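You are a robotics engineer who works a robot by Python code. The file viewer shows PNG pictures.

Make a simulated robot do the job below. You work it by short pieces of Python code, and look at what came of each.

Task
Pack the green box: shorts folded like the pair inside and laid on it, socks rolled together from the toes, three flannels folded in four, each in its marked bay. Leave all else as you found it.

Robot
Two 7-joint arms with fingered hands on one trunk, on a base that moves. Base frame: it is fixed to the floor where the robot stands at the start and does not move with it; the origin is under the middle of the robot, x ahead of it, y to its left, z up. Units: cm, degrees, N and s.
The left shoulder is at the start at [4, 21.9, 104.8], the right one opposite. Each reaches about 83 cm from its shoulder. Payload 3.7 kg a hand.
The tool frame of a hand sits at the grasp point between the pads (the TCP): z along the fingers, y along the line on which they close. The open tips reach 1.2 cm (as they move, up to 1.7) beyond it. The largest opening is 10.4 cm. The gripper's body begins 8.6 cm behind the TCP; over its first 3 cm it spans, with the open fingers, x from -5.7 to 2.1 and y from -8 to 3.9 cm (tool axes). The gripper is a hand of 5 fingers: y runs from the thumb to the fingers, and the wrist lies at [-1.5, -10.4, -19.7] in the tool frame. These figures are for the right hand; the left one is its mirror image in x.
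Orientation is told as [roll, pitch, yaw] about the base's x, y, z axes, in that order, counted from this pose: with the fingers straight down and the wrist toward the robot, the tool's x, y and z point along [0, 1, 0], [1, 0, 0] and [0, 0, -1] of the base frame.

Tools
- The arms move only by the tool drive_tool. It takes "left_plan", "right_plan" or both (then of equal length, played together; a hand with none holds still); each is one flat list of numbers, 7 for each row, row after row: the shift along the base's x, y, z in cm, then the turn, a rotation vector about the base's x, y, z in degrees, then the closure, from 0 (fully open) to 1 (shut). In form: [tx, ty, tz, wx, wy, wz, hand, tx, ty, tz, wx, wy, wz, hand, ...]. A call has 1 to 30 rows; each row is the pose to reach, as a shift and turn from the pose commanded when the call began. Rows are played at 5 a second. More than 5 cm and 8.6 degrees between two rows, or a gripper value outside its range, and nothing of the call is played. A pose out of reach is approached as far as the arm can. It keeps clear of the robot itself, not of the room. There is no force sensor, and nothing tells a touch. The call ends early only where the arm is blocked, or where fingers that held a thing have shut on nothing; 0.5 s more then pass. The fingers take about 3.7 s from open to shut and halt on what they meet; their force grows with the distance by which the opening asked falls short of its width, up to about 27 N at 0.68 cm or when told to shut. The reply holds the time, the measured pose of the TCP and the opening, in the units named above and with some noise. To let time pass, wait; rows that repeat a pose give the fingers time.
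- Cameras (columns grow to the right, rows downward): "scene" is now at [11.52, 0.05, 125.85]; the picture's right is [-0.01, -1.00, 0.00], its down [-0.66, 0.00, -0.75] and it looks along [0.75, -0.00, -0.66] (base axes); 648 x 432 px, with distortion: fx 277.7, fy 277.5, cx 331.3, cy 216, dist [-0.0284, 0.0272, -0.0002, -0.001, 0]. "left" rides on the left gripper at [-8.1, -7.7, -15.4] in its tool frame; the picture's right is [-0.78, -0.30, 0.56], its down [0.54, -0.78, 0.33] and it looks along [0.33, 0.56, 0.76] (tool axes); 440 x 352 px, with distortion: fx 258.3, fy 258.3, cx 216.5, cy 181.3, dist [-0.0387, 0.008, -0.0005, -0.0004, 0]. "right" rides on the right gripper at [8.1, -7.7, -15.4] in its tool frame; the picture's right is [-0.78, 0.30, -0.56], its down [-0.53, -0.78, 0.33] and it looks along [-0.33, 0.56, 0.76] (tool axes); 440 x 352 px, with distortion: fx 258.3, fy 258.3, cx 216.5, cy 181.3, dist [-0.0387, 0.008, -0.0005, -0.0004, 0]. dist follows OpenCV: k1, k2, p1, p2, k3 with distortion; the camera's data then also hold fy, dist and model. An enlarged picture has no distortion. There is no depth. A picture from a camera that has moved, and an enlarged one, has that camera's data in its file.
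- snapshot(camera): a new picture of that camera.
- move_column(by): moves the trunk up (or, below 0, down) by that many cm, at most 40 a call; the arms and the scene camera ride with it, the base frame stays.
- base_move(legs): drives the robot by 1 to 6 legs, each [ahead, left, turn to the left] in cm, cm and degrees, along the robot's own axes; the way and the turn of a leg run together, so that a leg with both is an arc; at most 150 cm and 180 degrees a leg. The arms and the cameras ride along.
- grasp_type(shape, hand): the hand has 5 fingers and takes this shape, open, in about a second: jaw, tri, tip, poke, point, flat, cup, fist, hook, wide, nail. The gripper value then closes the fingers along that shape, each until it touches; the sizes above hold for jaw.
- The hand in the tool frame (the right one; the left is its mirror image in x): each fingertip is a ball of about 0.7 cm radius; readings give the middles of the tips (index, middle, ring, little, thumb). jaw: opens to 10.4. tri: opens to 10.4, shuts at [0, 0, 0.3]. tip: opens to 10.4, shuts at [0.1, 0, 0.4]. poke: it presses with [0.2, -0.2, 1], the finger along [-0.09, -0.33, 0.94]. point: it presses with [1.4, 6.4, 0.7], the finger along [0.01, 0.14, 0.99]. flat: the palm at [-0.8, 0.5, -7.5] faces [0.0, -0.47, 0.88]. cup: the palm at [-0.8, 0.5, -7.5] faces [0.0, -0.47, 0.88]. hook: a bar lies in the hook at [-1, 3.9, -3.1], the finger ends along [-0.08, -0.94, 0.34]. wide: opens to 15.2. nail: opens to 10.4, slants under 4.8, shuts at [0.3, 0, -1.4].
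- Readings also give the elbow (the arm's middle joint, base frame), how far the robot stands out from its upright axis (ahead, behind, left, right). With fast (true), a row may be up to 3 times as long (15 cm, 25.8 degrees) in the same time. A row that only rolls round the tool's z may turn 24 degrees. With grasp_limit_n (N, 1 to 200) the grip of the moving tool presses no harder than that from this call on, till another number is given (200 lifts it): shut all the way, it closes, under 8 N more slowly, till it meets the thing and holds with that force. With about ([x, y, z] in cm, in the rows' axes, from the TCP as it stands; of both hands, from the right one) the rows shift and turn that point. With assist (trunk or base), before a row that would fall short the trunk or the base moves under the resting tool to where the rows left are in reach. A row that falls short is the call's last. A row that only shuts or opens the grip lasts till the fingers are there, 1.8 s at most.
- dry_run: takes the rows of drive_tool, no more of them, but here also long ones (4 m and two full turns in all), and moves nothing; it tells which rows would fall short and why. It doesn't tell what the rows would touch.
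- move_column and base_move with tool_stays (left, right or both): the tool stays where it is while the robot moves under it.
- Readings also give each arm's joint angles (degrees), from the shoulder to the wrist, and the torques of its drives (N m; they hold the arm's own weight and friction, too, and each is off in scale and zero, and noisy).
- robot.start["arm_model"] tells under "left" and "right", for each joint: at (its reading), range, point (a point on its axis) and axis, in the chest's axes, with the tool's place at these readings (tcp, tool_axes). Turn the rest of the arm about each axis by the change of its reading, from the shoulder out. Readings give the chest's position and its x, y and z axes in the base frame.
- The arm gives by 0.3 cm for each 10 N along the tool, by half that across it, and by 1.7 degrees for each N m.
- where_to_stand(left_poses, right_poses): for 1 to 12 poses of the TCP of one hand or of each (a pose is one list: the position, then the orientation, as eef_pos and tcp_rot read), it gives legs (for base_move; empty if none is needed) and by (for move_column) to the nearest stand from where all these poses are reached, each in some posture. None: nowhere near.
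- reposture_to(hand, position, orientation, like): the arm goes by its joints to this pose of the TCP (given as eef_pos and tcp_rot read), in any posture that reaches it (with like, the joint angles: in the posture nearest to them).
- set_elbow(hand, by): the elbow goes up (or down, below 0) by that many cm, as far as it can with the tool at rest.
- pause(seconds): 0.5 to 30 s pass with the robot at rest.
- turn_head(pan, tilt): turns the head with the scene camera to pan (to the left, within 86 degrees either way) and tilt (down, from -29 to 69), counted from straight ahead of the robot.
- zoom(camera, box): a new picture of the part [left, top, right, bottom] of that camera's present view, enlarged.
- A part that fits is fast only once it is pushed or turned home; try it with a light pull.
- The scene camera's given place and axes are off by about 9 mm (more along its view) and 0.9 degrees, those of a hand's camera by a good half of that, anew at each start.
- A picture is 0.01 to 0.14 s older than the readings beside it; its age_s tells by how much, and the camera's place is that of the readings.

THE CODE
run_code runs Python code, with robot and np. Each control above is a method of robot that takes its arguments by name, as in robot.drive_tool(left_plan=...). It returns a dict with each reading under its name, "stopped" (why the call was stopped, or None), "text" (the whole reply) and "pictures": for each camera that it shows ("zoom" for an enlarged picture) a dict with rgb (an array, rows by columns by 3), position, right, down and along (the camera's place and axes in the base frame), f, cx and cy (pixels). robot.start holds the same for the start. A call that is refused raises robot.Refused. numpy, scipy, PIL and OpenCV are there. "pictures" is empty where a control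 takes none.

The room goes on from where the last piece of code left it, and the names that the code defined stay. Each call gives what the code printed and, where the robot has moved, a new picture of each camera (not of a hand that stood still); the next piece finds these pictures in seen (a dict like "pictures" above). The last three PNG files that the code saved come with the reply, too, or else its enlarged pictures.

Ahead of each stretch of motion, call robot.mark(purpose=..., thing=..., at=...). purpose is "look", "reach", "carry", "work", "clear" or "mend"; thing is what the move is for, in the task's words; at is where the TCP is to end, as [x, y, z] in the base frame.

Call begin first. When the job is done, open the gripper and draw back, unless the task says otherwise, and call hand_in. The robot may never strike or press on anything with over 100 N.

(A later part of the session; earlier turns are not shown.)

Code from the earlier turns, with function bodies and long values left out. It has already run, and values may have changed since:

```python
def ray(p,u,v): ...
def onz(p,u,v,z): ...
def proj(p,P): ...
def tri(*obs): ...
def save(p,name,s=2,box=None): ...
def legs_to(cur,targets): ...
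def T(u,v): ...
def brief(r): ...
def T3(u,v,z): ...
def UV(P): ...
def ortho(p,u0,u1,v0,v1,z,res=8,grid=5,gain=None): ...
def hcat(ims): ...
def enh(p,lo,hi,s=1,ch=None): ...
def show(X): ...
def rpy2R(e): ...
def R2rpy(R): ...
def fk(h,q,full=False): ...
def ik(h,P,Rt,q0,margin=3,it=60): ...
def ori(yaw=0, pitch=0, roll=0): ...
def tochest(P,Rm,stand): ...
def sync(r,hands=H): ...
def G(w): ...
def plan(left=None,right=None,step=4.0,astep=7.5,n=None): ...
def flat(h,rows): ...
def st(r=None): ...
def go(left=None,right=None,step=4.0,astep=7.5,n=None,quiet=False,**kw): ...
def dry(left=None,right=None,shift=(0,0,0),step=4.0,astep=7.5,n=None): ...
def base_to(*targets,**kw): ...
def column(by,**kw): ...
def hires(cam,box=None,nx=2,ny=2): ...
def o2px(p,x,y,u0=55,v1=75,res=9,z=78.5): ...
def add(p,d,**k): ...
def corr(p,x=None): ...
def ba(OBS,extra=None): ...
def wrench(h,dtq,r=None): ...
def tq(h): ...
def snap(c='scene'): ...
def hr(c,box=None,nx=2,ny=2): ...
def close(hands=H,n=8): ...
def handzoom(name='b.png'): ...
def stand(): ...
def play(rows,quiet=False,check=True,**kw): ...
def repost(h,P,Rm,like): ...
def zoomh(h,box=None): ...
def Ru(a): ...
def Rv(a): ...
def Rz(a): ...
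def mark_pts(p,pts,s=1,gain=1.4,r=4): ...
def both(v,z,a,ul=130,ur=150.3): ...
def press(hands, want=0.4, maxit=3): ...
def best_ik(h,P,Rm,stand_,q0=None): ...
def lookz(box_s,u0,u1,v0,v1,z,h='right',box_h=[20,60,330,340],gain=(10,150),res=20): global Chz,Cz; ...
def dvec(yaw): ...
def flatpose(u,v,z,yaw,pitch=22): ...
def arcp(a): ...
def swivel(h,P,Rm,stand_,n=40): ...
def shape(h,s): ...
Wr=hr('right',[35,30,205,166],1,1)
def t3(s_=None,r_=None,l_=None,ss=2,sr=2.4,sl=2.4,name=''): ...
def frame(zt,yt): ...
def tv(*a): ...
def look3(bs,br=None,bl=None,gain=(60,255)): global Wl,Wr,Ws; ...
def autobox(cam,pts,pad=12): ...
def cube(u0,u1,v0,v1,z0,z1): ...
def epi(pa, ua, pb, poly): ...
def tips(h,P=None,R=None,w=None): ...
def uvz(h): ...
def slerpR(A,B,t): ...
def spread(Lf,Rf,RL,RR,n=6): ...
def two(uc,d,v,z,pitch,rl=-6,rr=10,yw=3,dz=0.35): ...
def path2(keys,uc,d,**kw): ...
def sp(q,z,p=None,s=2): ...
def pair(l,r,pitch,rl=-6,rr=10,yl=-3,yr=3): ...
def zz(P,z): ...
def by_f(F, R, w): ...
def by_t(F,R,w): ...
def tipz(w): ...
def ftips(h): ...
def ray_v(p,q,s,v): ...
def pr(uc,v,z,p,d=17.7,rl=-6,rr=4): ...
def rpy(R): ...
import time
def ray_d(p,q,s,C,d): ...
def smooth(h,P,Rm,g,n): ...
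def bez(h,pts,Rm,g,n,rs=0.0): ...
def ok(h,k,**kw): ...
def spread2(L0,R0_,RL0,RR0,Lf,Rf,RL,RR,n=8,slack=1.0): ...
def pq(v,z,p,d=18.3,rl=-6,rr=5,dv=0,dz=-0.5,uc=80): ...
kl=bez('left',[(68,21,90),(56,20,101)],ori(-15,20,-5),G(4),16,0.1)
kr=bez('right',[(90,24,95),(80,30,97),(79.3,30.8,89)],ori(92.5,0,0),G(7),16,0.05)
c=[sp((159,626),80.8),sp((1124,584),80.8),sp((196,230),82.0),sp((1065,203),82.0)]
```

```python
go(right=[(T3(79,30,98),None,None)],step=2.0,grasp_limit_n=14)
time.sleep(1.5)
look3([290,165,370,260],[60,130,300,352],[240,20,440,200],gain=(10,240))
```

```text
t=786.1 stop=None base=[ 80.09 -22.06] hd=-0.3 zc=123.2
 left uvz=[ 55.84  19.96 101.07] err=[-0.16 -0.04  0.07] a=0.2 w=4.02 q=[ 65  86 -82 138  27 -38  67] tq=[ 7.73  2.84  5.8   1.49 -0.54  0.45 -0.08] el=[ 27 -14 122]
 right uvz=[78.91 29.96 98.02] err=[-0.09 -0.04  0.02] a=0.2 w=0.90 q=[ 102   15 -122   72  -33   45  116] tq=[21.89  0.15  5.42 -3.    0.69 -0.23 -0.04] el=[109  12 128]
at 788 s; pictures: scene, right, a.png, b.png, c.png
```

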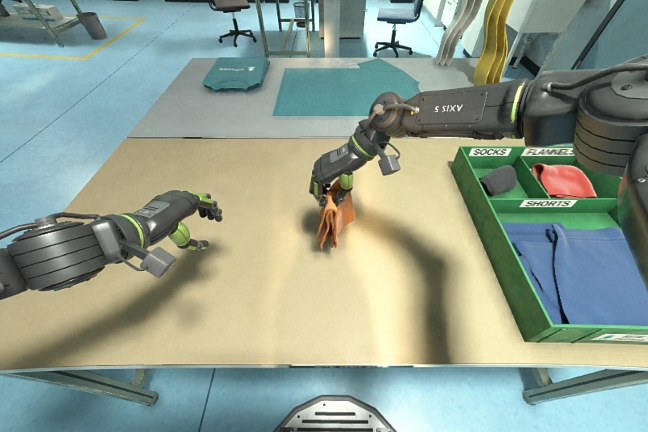

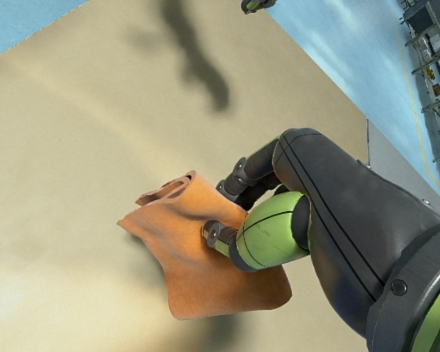

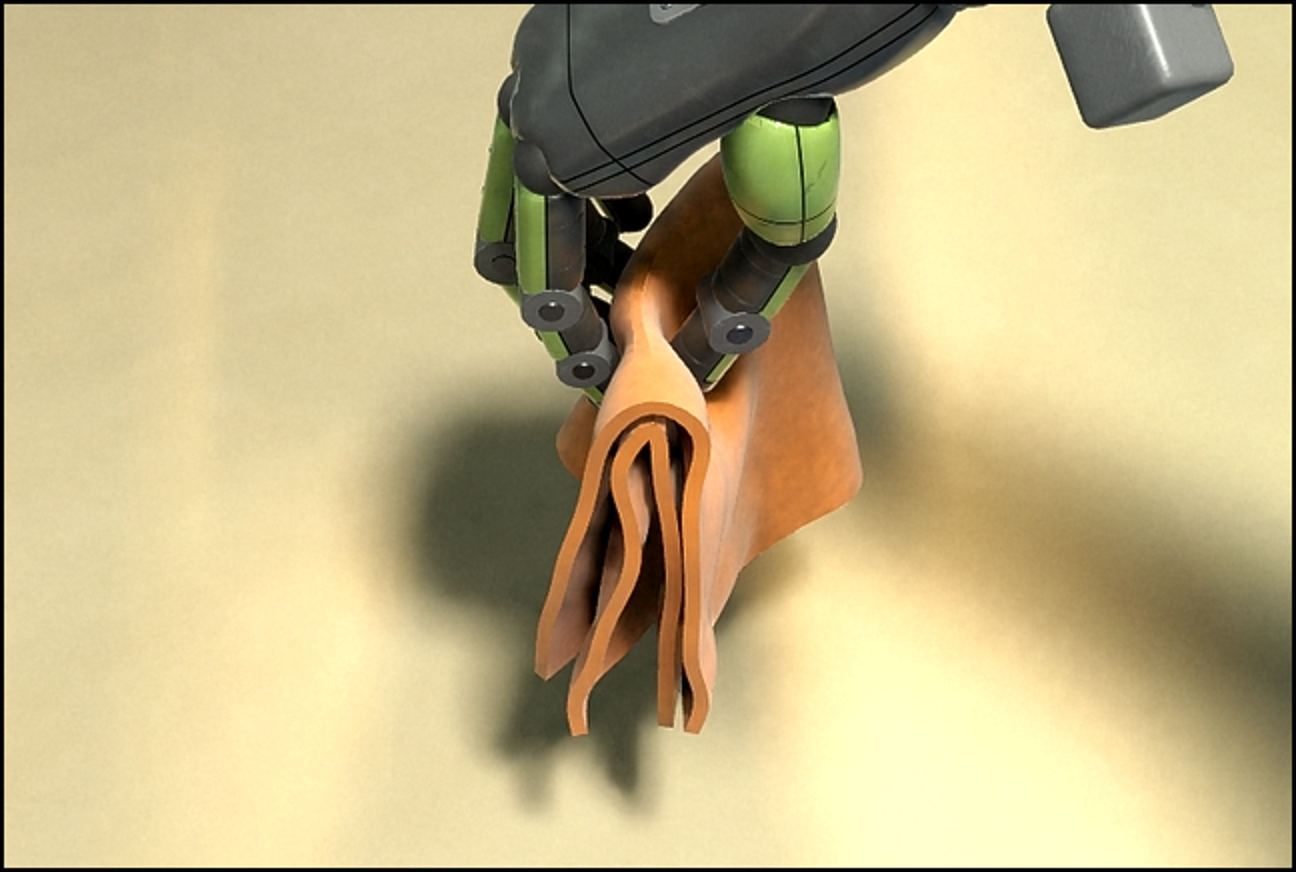

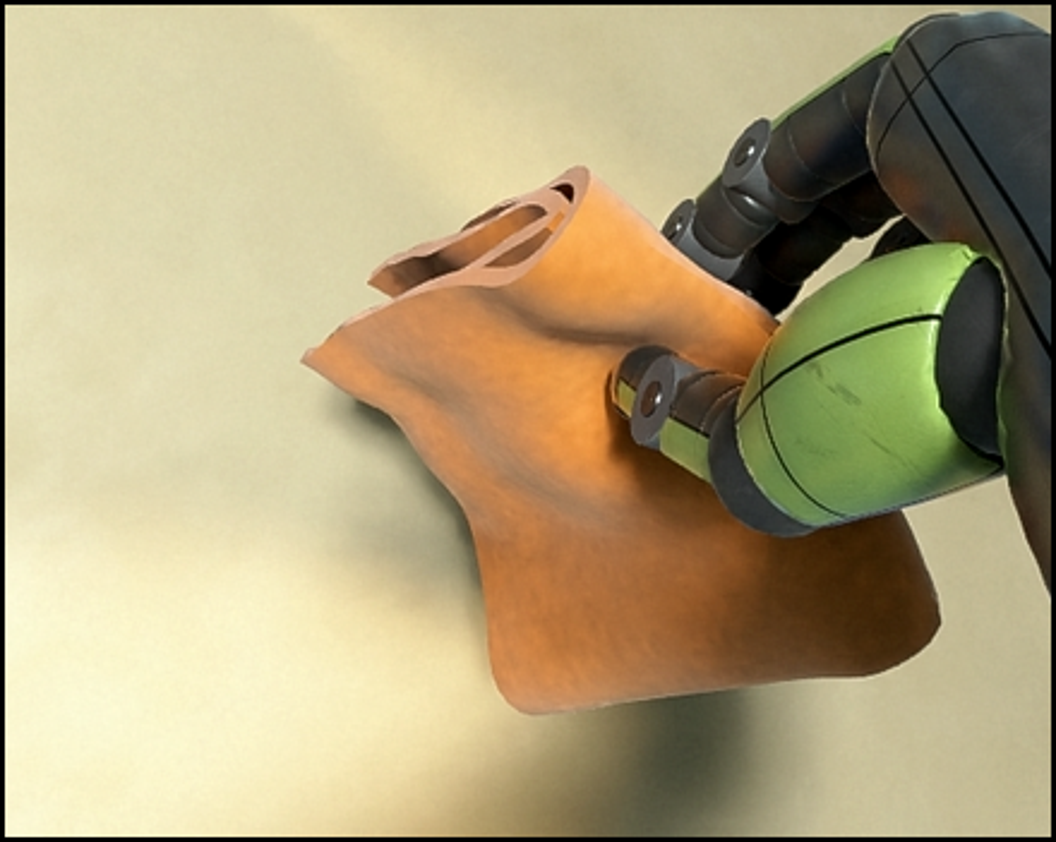

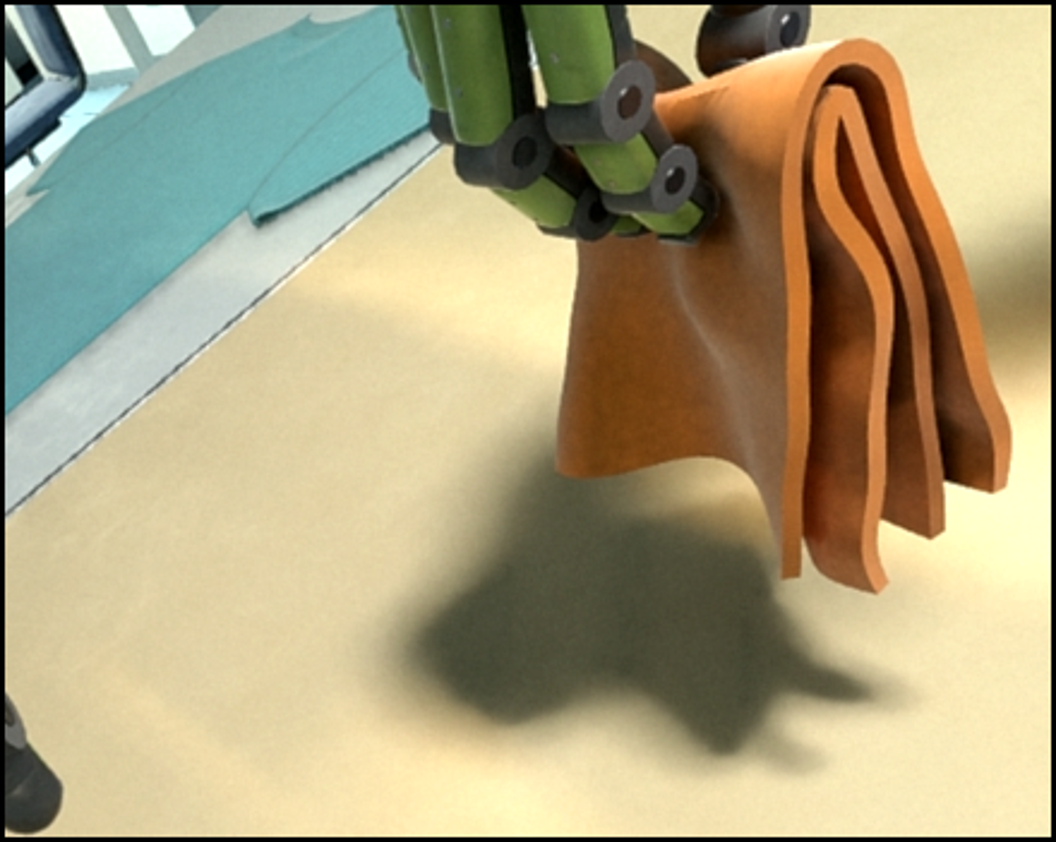

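```python
t3((541,678),None,(790,577),name='outer finger');t3((578,734),(372,283),(880,588),name='inner finger');t3((666,726),None,(937,535),name='inner thumb');t3((692,733),(305,358),(1000,490),name='outer thumb')
t3((558,447),None,(560,473),name='fold end finger');t3((860,487),(520,712),None,name='fold end thumb')
t3((655,405),(580,168),(860,40),name='ridge near')
s=hr('scene',[515,140,615,210],1,1);enh(s,10,255,2).save('a.png');Ws=s
```

```text
outer finger [75.77 26.62 88.53] [0.0, 0.0]
inner finger [76.7  25.21 88.  ] [0.22, 0.42, 0.22]
inner thumb [79.4  25.78 87.23] [0.05, 0.05]
outer thumb [79.86 24.65 88.88] [0.3, 0.51, 0.25]
fold end finger [75.95 35.13 89.14] [0.17, 0.17]
fold end thumb [84.93 34.2  88.6 ] [0.56, 0.56]
ridge near [ 78.89  25.49 101.48] [0.26, 0.38, 0.38]
at 788 s; pictures: a.png
```

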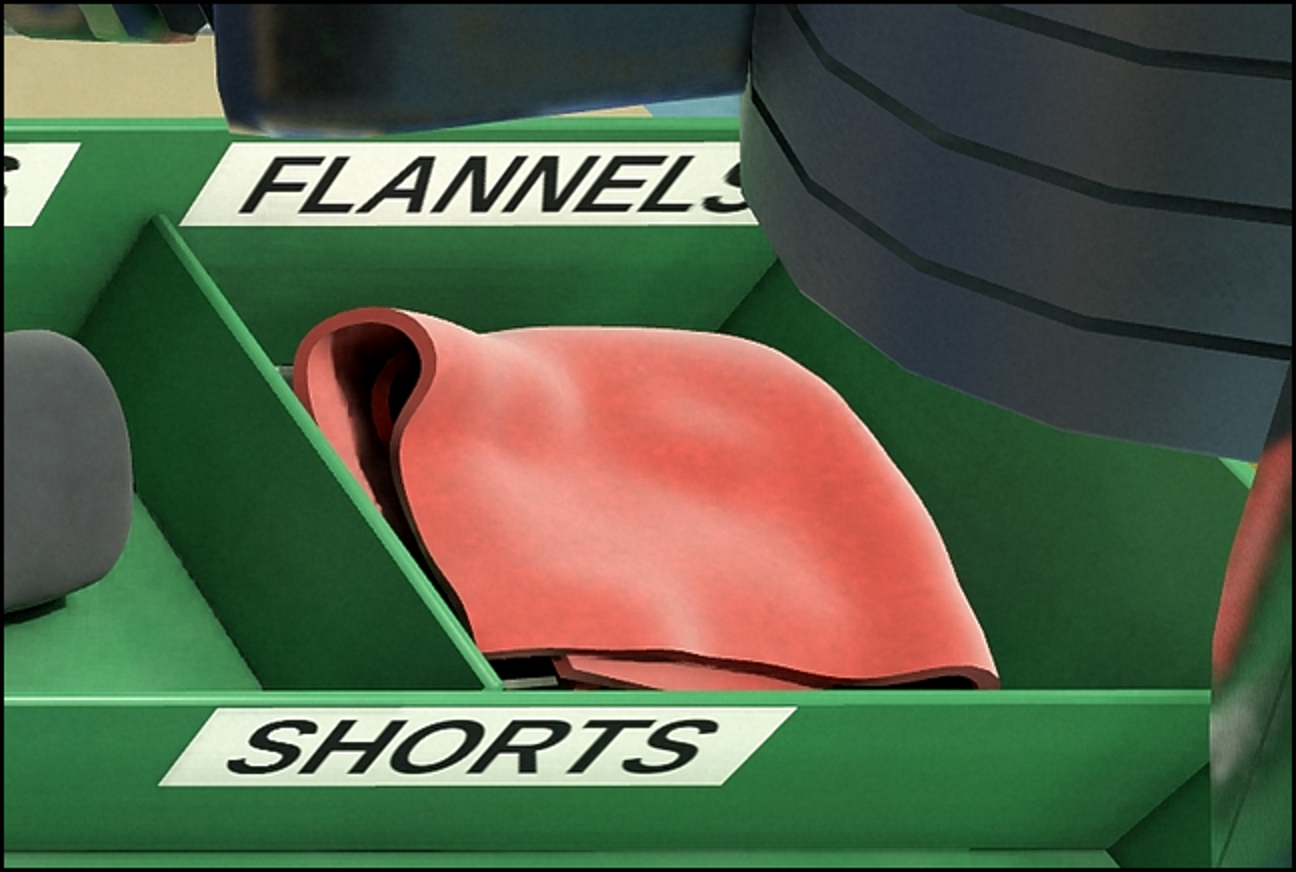

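```python
k=[(T3(92,32,100),ori(45,15,0),None),(T3(100,34,103),ori(0,7,0),None)]
dry(right=k,step=3,astep=6)
```

```text
17 rows: every row is in reach
right fingertips at the last pose, as now bent (base frame): [[152.4, 16.1, 102.7], [154.1, 15.8, 102.8], [155.7, 14.9, 103.1], [157.1, 14.7, 104.4], [152.5, 14.0, 102.8]]
at 788 s; pictures: scene
```

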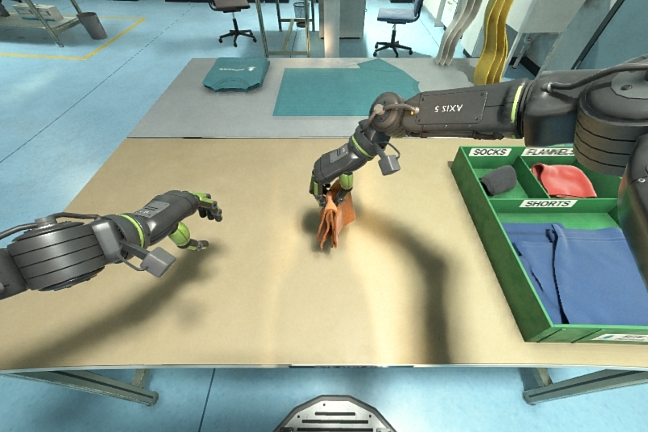

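```python
robot.mark(purpose='carry',thing='orange flannel',at=list(T3(150.3,57,88)))
go(right=k,step=3,astep=6)
base_to((121,-23,0),(130.5,-17,0));st()
```

```text
t=791.9 stop=None base=[ 80.09 -22.06] hd=-0.3 zc=123.2
 left uvz=[ 55.93  19.99 101.09] err=[-0.07 -0.01  0.09] a=0.2 w=4.02 q=[ 65  86 -82 138  27 -38  67] tq=[ 7.83  3.78  6.06  1.53 -0.63  0.5  -0.06] el=[ 27 -14 122]
 right uvz=[ 99.97  33.95 103.04] err=[-0.03 -0.05  0.04] a=0.2 w=0.90 q=[ 121   40 -136  108   55  -45   88] tq=[17.44 -2.38  5.07 -2.63 -0.85 -0.09 -0.01] el=[121   4 135]
t=796.1 stop=None base=[130.54 -16.43] hd=1.3 zc=123.2
 left uvz=[105.44  25.3  101.11] err=[0. 0. 0.] a=0.0 w=4.02 q=[ 65  86 -82 138  27 -38  67] tq=[ 7.11  3.64  5.58  1.75 -0.7   0.56 -0.02] el=[ 77 -10 122]
 right uvz=[149.15  40.14 102.94] err=[0. 0. 0.] a=0.0 w=0.90 q=[ 121   40 -136  108   55  -45   88] tq=[18.16 -1.5   4.96 -2.52 -0.87 -0.04  0.04] el=[171  11 135]
at 796 s; pictures: scene, right, left
```

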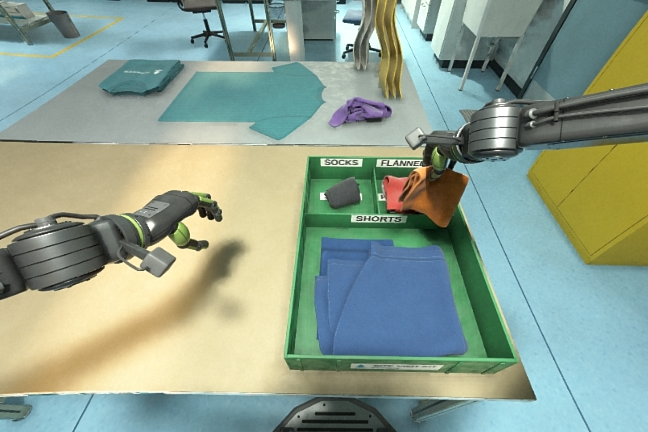

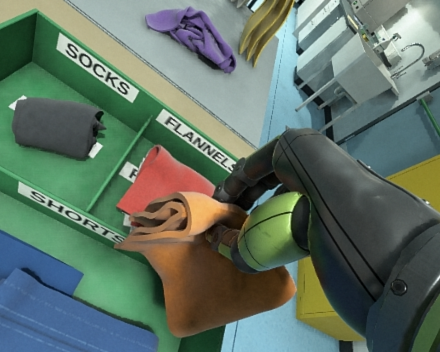

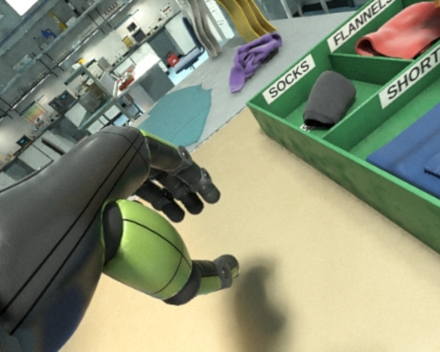

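```python
time.sleep(1)
look3([360,145,480,235],[70,110,310,345],None,gain=(10,250))
```

```text
at 797 s; pictures: a.png, b.png
```

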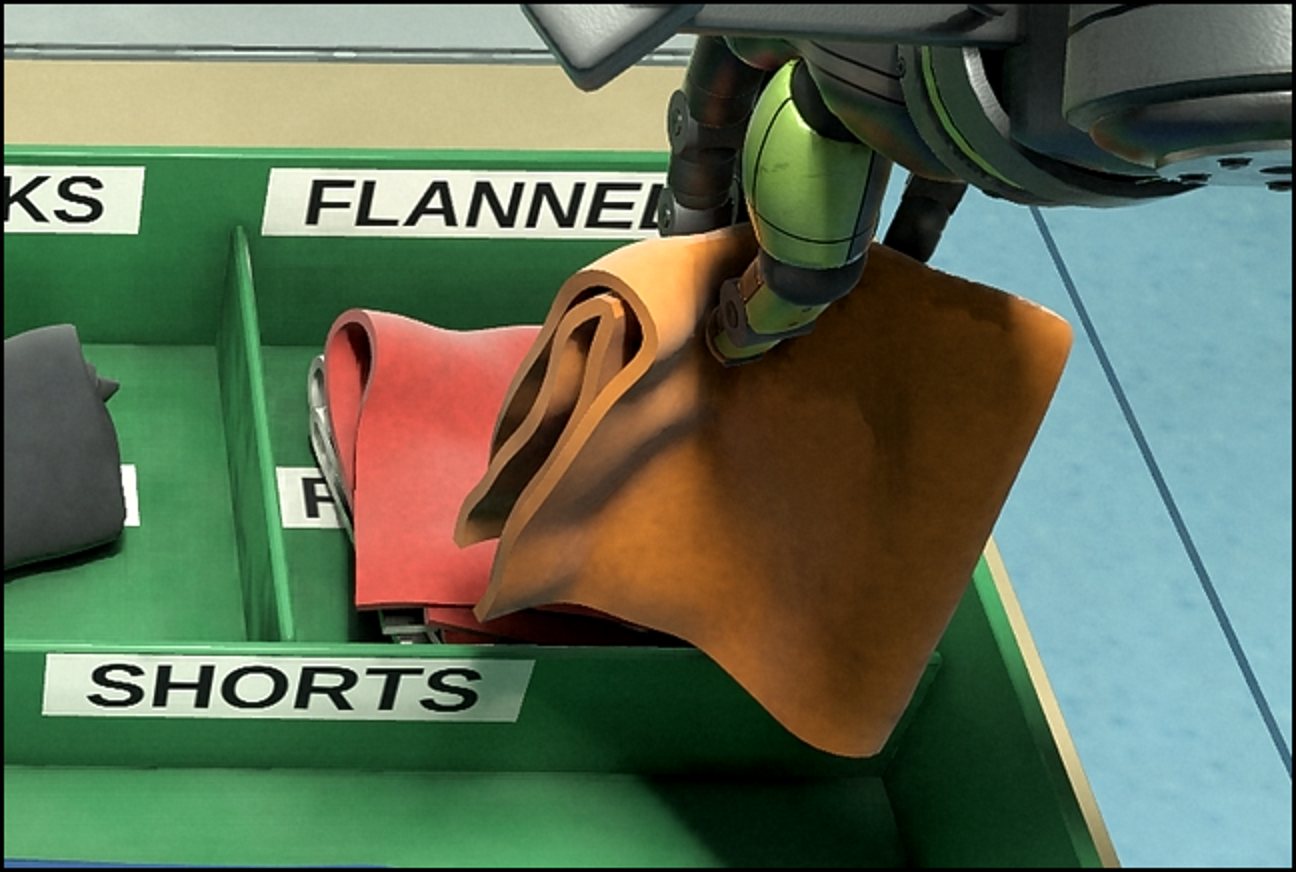

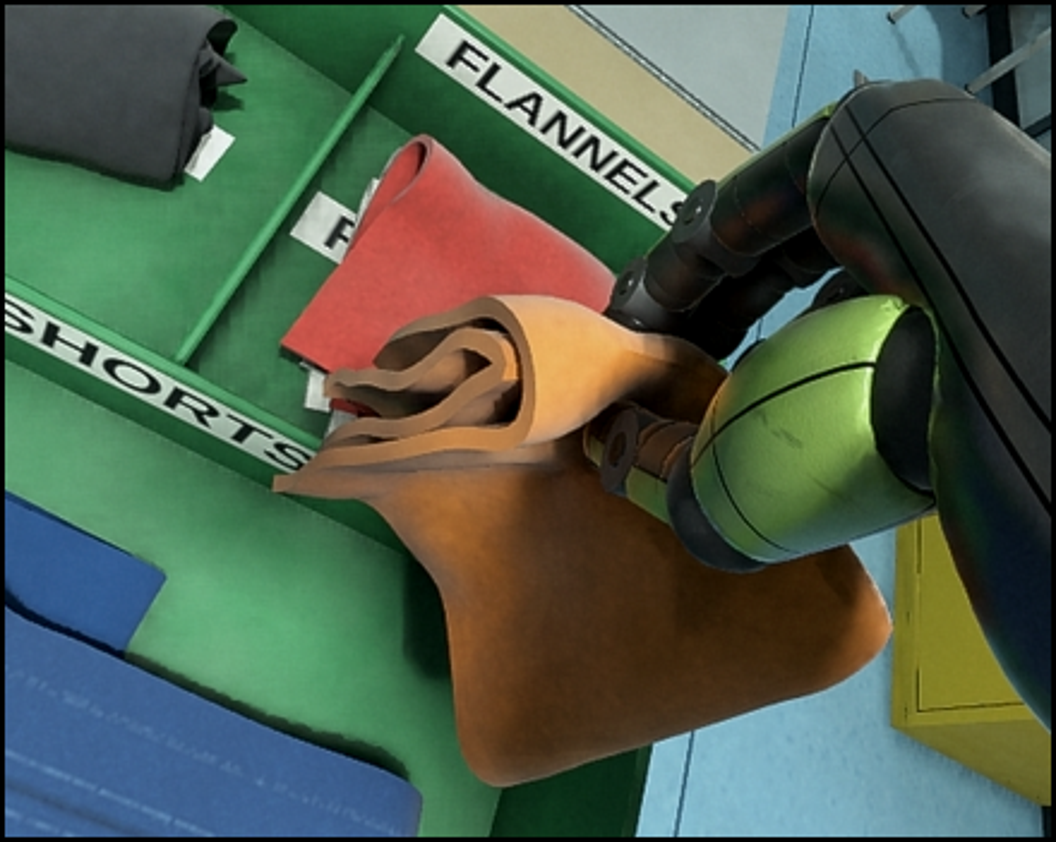

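```python
t3((238,228),(401,40),name='subdiv far');t3((288,642),(182,362),name='subdiv near')
t3((357,606),(281,346),name='red NL');t3((355,311),(424,136),name='red loop');t3((450,330),(490,188),name='red dip')
t3((482,617),(276,484),name='orange outer thumb');t3((460,545),(330,385),name='orange inner finger')
t3((1072,330),(890,625),name='orange ridge right');t3((870,757),(495,786),name='orange fold end')
print(sp((938,655),86.6),sp((500,647),86.6),sp((500,150),89.6))
k=[(T3(150.2,41.5,97.3),ori(0,7,0),None),(T3(150.2,46,95.5),ori(0,5,0),None),(T3(150.2,51,93.2),ori(0,3,0),None),(T3(150.1,54.5,90.6),ori(0,3,0),None),(T3(150,56.3,88.8),ori(0,4,0),None)]
dry(right=k,step=1.5)
```

```text
subdiv far [140.74  61.68  87.78] [0.06, 0.06]
subdiv near [141.17  43.57  86.18] [0.01, 0.01]
red NL [143.91  46.9   84.24] [0.05, 0.05]
red loop [143.97  56.03  89.15] [0.19, 0.19]
red dip [148.36  59.5   85.16] [0.09, 0.09]
orange outer thumb [145.21  38.97  92.73] [0.15, 0.15]
orange inner finger [145.35  42.93  91.48] [0.15, 0.15]
orange ridge right [157.61  38.9  103.58] [0.1, 0.1]
orange fold end [155.04  34.61  92.06] [0.27, 0.27]
[161.14  43.15] [147.64  43.16] [150.02  64.07]
17 rows: every row is in reach
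right fingertips at the last pose, as now bent (base frame): [[204.8, 31.3, 88.5], [206.5, 31.2, 88.5], [208.1, 30.3, 88.9], [209.6, 30.1, 90.2], [205.4, 29.2, 88.7]]
at 797 s; pictures: scene
```

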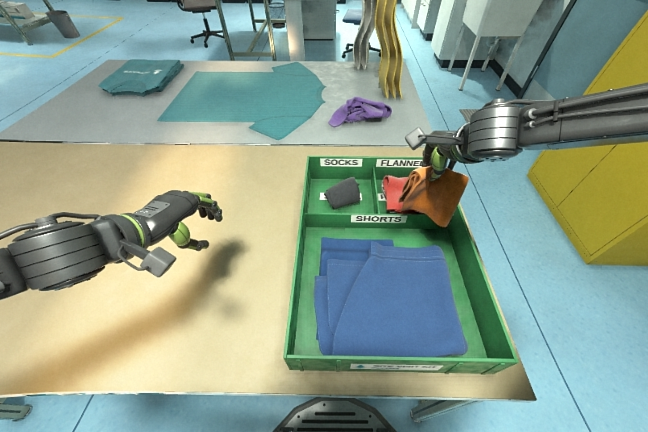

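```python
k=[(T3(150.2,39.5,96.8),ori(0,6,0),None),(T3(150.3,44,95.4),ori(0,5,0),None),(T3(150.3,48,94),ori(0,4,0),None),(T3(150.3,51.5,92.2),ori(0,3,0),None),(T3(150.3,54.3,90),ori(0,2,0),None)]
go(right=k,step=[2.2,1.5,1.4,1.2,1.0])
look3([360,150,480,235],[40,110,310,345],None,gain=(10,250))
```

```text
t=801.2 stop=None base=[130.52 -16.45] hd=1.3 zc=123.1
 left uvz=[105.29  25.2  101.1 ] err=[-0.15 -0.09 -0.01] a=0.1 w=4.02 q=[ 65  86 -82 138  27 -38  67] tq=[ 7.63  3.67  6.01  1.82 -0.61  0.54 -0.04] el=[ 77 -10 122]
 right uvz=[150.19  54.21  90.  ] err=[-0.11 -0.09  0.  ] a=0.2 w=0.90 q=[  88   23 -118   52   75  -34   49] tq=[24.2  -0.28  4.26 -3.12 -0.36  0.41  0.01] el=[163  18 121]
at 801 s; pictures: scene, right, a.png, b.png
```

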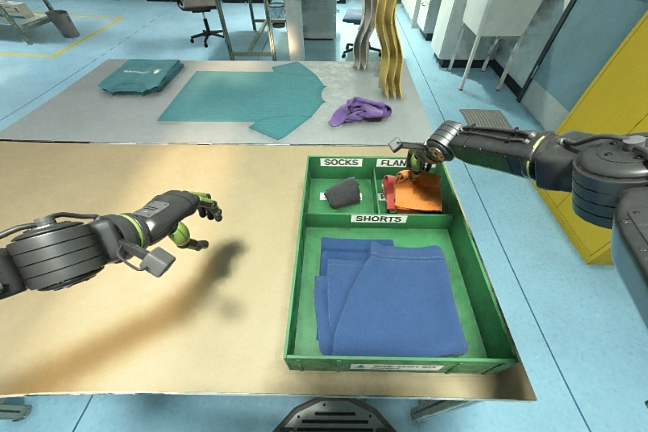

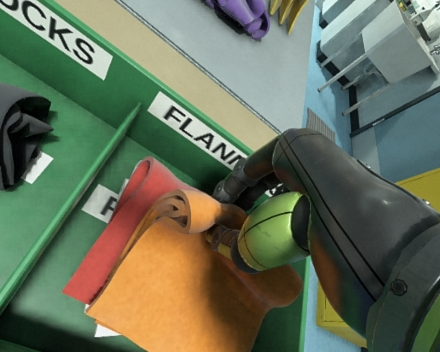

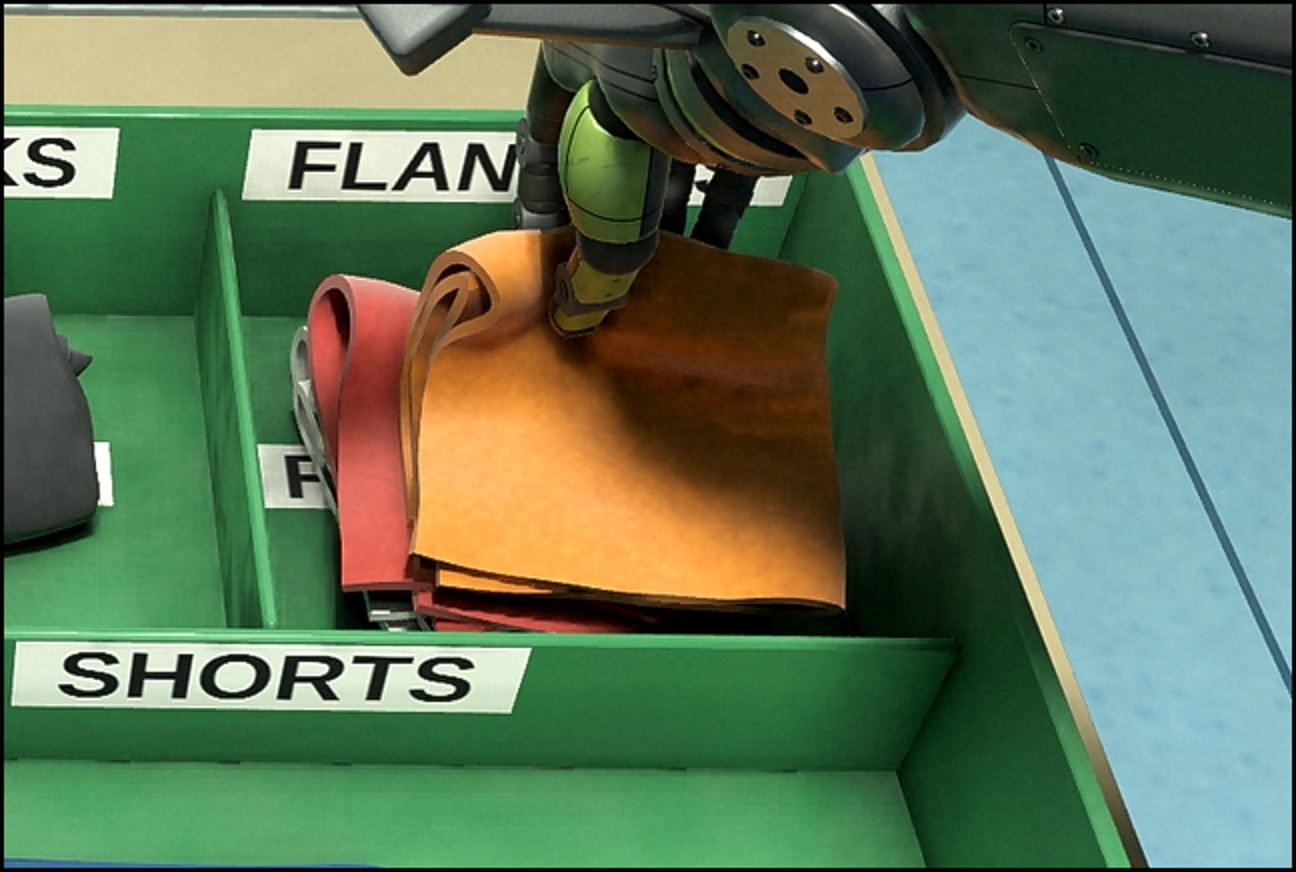

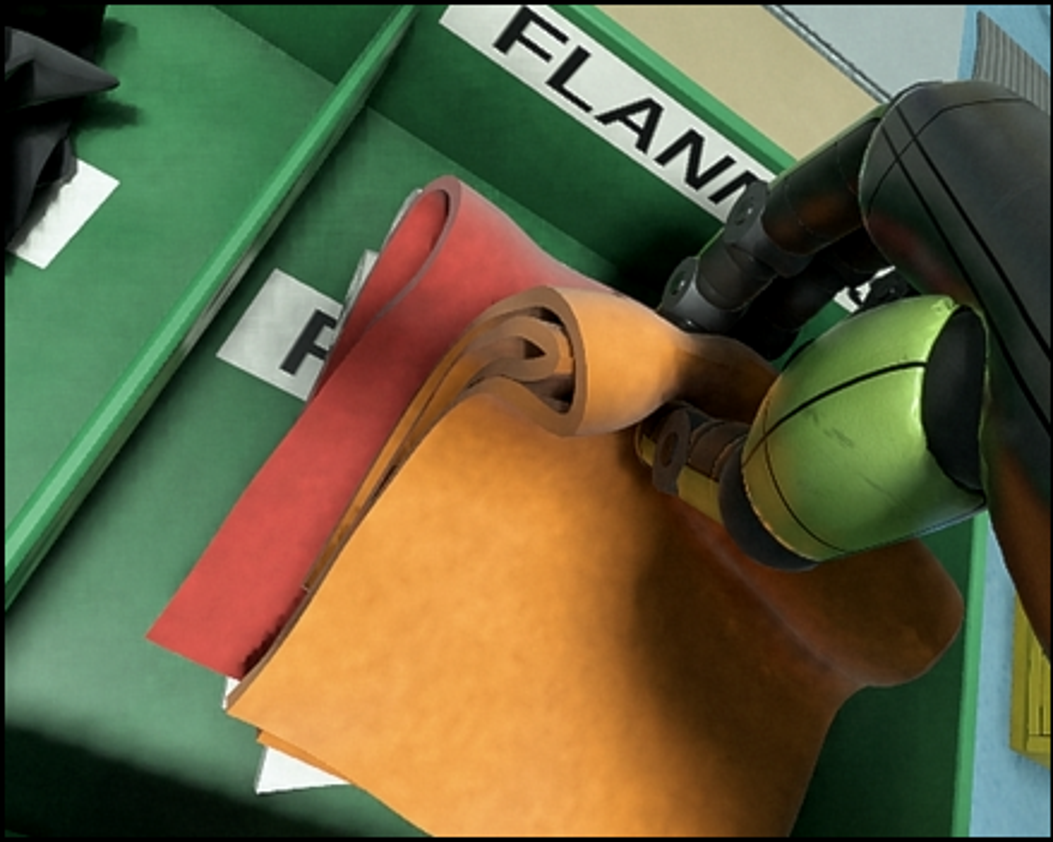

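```python
t3((413,555),(228,712),name='top corner');t3((437,588),(258,738),name='inner corner');print(sp((845,607),85.0))
go(right=[(T3(150.2,55.6,89.0),ori(0,1,0),None),(T3(150.1,56.5,88.2),ori(0,0,0),None)],step=0.9,quiet=True)
robot.mark(purpose='clear',thing='orange flannel',at=list(T3(151,55,97)))
go(right=[(T3(150.1,56.6,88.9),None,G(3.6))],n=[6],grasp_limit_n=200)
look3([360,150,480,235],[40,110,310,345],None,gain=(10,250))
```

```text
top corner [145.61  46.33  86.55] [0.05, 0.05]
inner corner [146.55  46.16  85.26] [0.04, 0.04]
[159.02  45.91]
t=804.3 stop=None base=[130.52 -16.45] hd=1.3 zc=123.1
 left uvz=[105.28  25.21 101.1 ] err=[-0.16 -0.08 -0.01] a=0.1 w=4.02 q=[ 65  86 -82 138  27 -38  67] tq=[ 7.79  3.4   5.77  1.4  -0.63  0.53 -0.05] el=[ 77 -10 122]
 right uvz=[149.99  56.49  88.96] err=[-0.11 -0.11  0.06] a=0.2 w=3.63 q=[  82   16 -111   34   87  -36   30] tq=[24.67  1.    2.34 -2.29 -0.35  0.53 -0.04] el=[158  19 118]
at 804 s; pictures: scene, right, a.png, b.png
```

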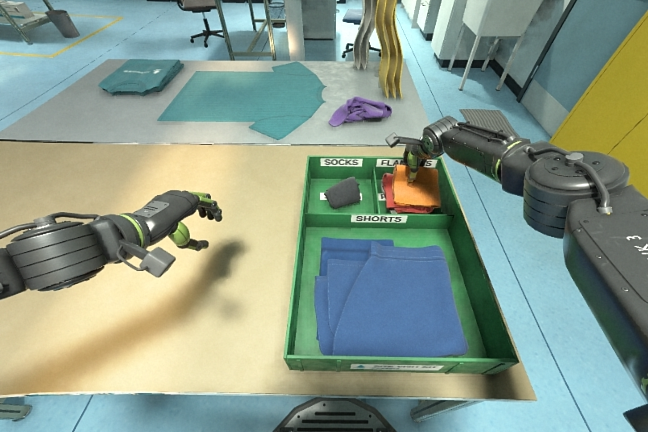

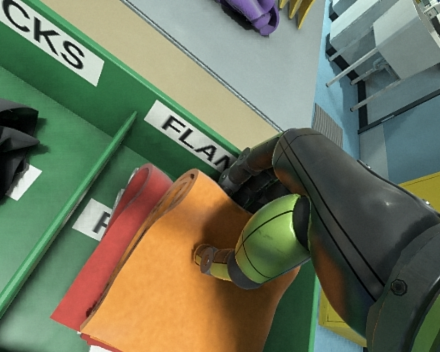

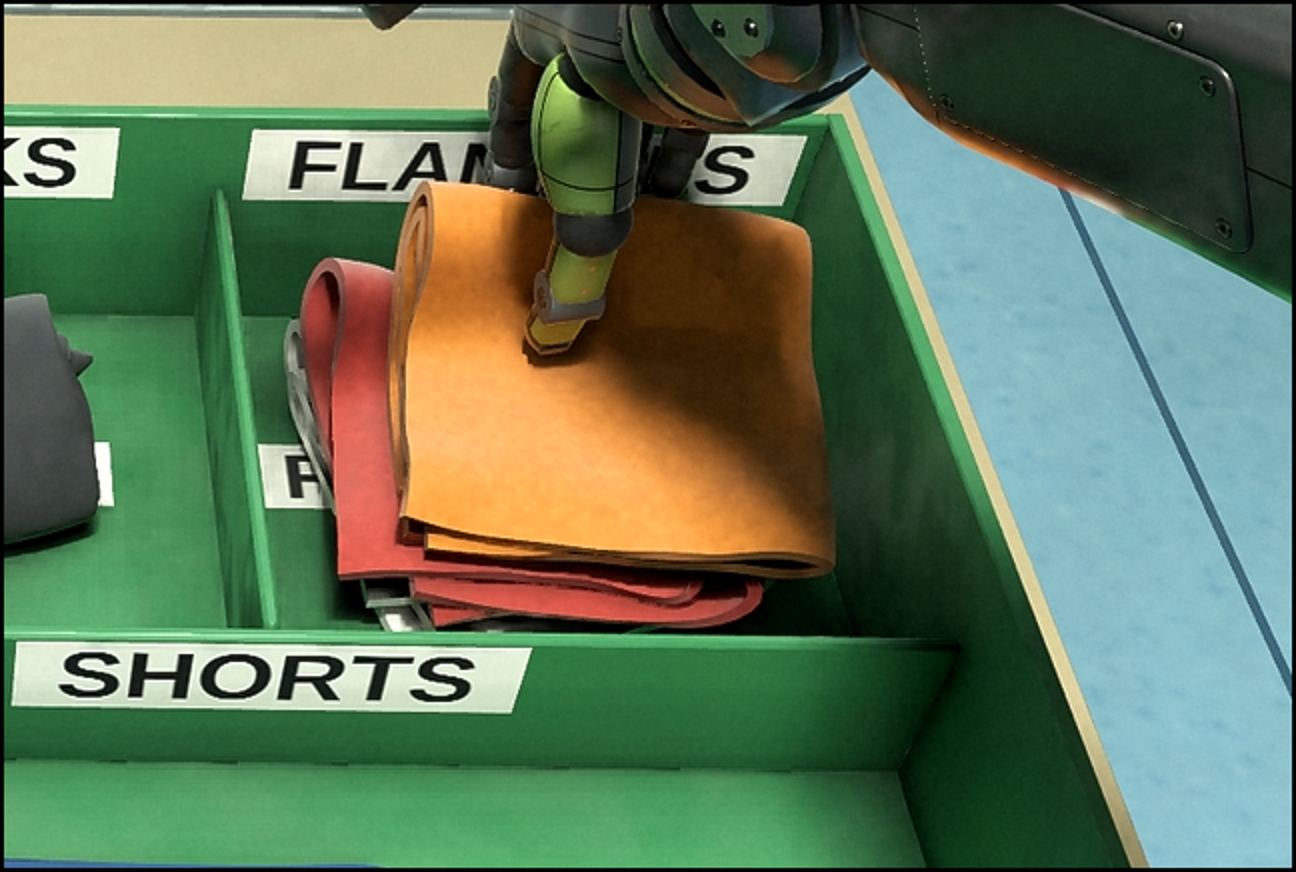

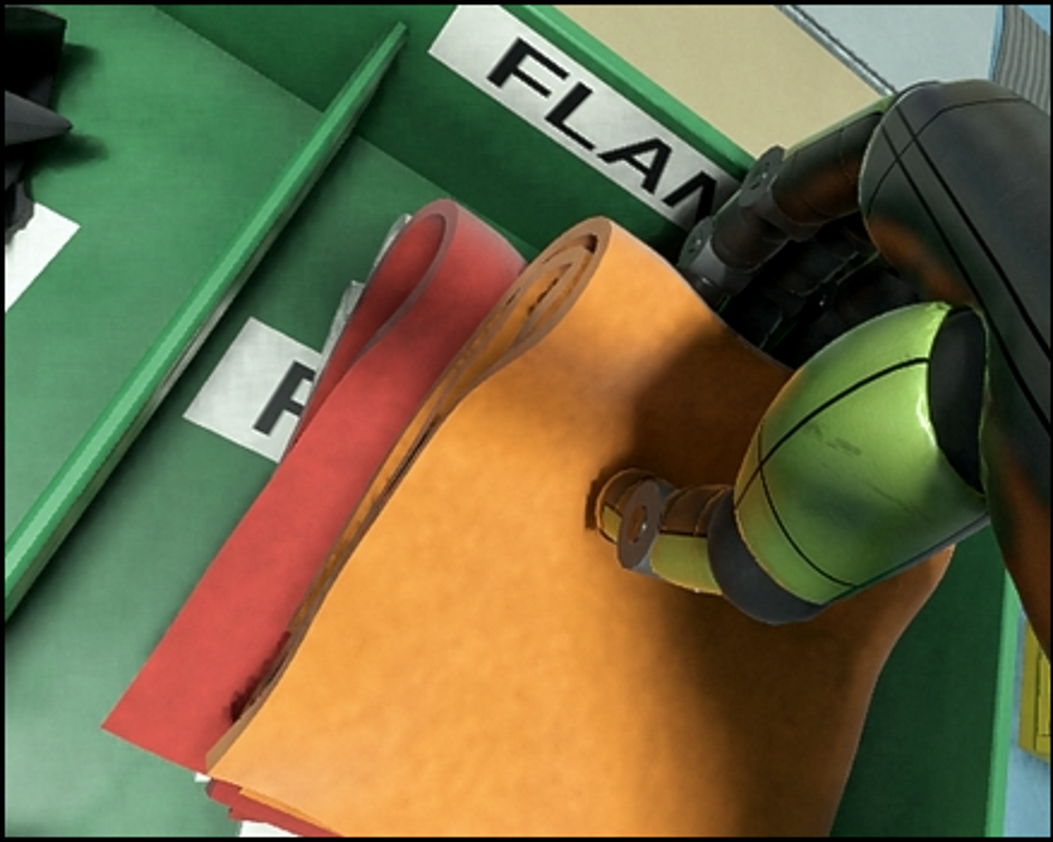

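```python
k=[(T3(150.1,57.3,90.0),ori(0,3,0),G(6.2)),(T3(150.3,57.0,93.5),ori(0,6,0),G(6.4)),(T3(151.5,50,101),ori(0,10,0),G(6.4))]
dry(right=k)
go(right=k,step=[0.5,1.5,3])
look3([360,150,480,235],[40,110,310,345],None,gain=(10,250))
```

```text
5 rows: every row is in reach
right fingertips at the last pose, as now bent (base frame): [[205.7, 26.1, 101.1], [207.3, 25.9, 101.1], [209.0, 25.7, 101.4], [210.5, 25.5, 102.7], [205.6, 21.1, 100.3]]
t=807.0 stop=None base=[130.52 -16.45] hd=1.3 zc=123.2
 left uvz=[105.32  25.22 101.08] err=[-0.12 -0.08 -0.03] a=0.1 w=4.02 q=[ 64  86 -82 138  27 -38  67] tq=[ 8.3   2.79  5.92  1.29 -0.6   0.45 -0.1 ] el=[ 77 -10 122]
 right uvz=[151.44  49.92 101.11] err=[-0.06 -0.08  0.11] a=0.3 w=6.20 q=[ 105   37 -123   84   57  -40   71] tq=[20.18 -1.35  5.35 -3.03 -0.66  0.34 -0.06] el=[170  14 129]
at 807 s; pictures: scene, right, a.png, b.png
```

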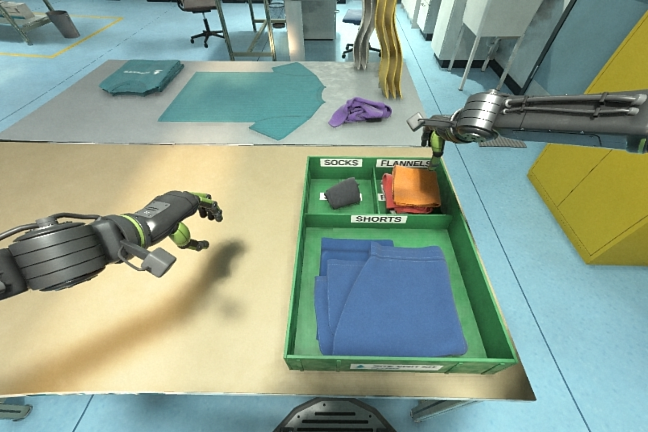

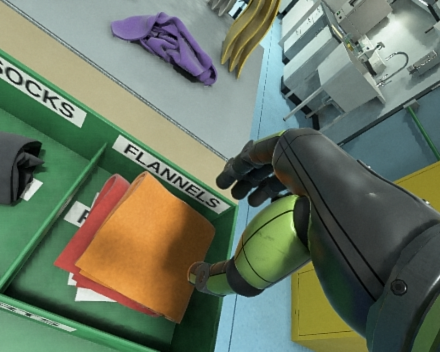

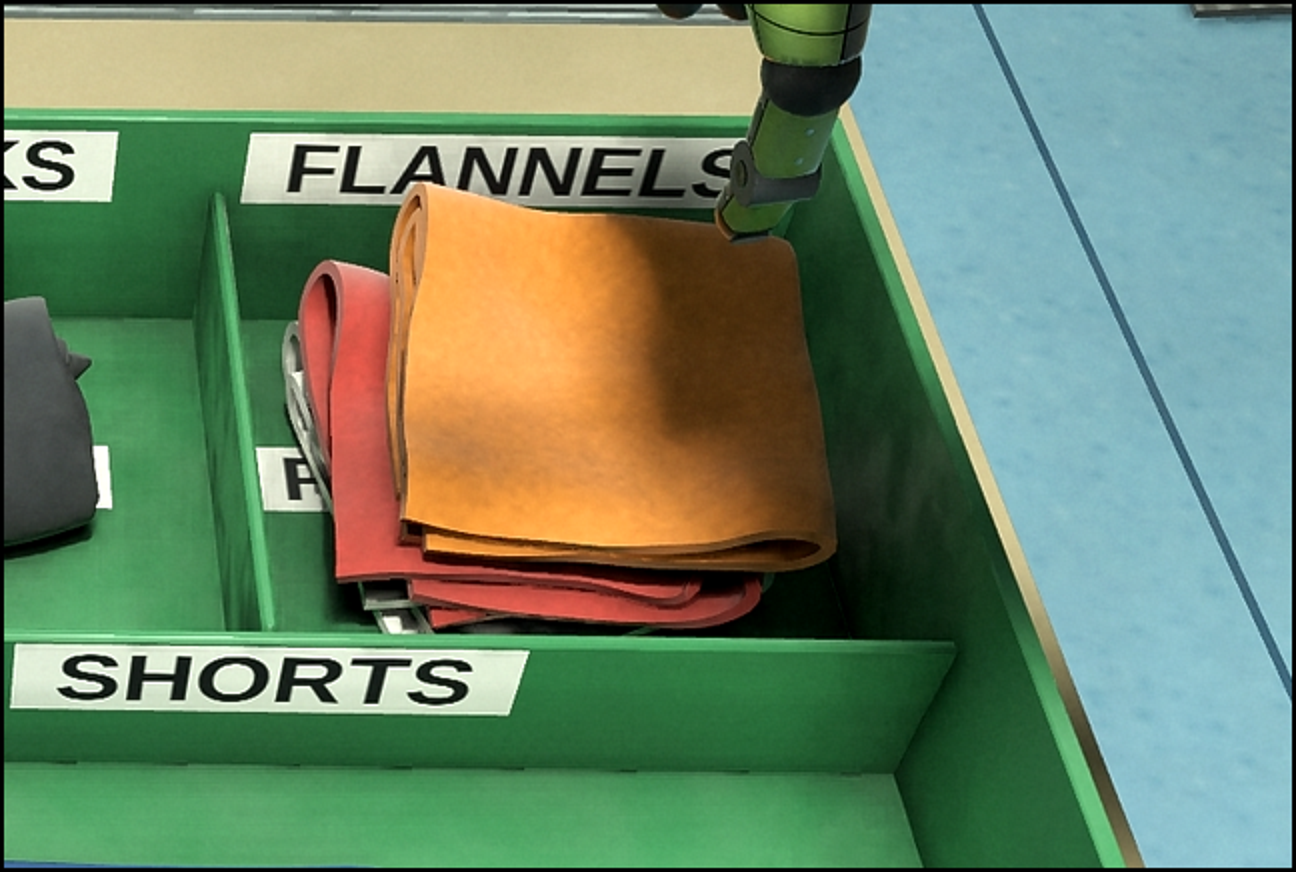

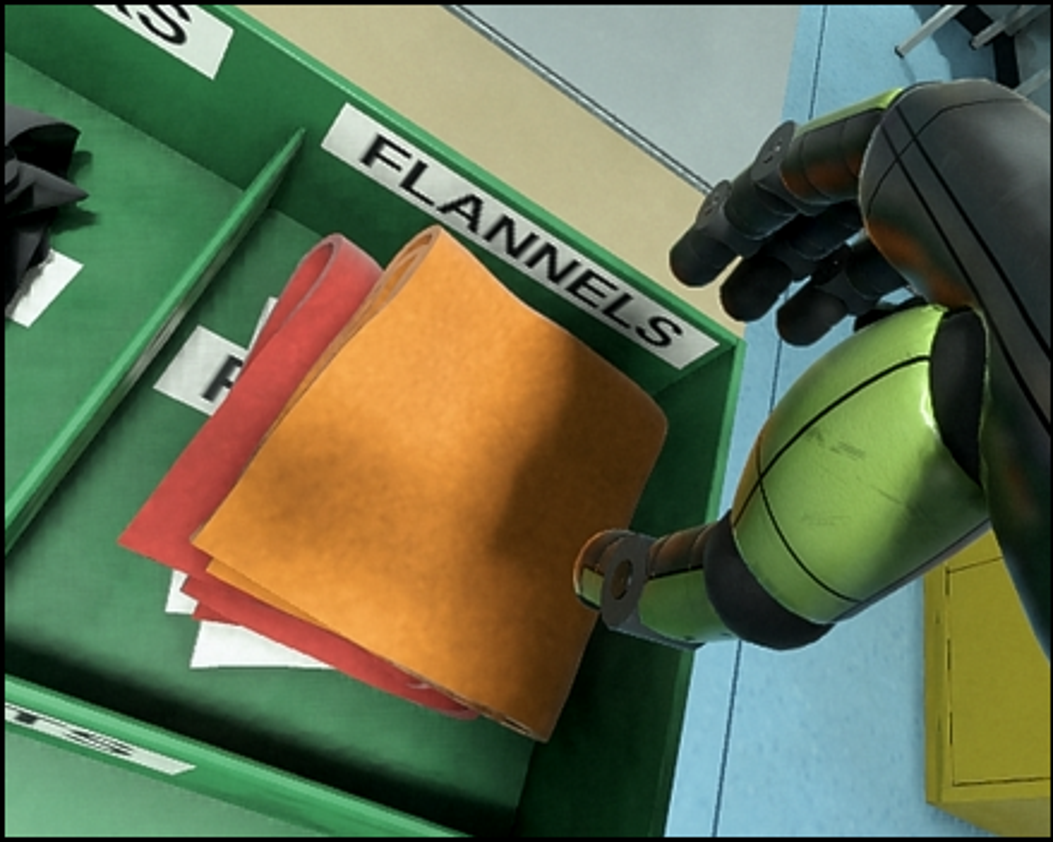

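```python
t3((420,184),(438,226),name='orange far-left');t3((792,245),(664,415),name='orange far-right')
t3((402,519),(192,541),name='near-left');t3((425,552),(207,571),name='inner corner');t3((835,548),(546,740),name='near-right')
t3((330,261),(336,235),name='red loop');t3((337,578),(119,543),name='red NL');t3((828,118),(742,343),name='rim corner')
a=hr('scene',[378,160,420,215],1,1);enh(a,10,230,2).save('a.png')
b=hr('right',[50,165,170,305],1,1);enh(b,10,230,2.4).save('b.png')
```

```text
orange far-left [146.84  59.79  90.07] [0.13, 0.13]
orange far-right [159.83  60.4   86.99] [0.23, 0.23]
near-left [145.51  47.87  86.63] [0.03, 0.03]
inner corner [146.42  47.66  85.38] [0.01, 0.01]
near-right [158.35  46.72  86.84] [0.07, 0.07]
red loop [144.18  58.93  87.5 ] [0.16, 0.16]
red NL [143.92  47.78  83.97] [0.01, 0.01]
rim corner [161.51  64.56  89.18] [0.06, 0.06]
at 807 s; pictures: a.png, b.png
```

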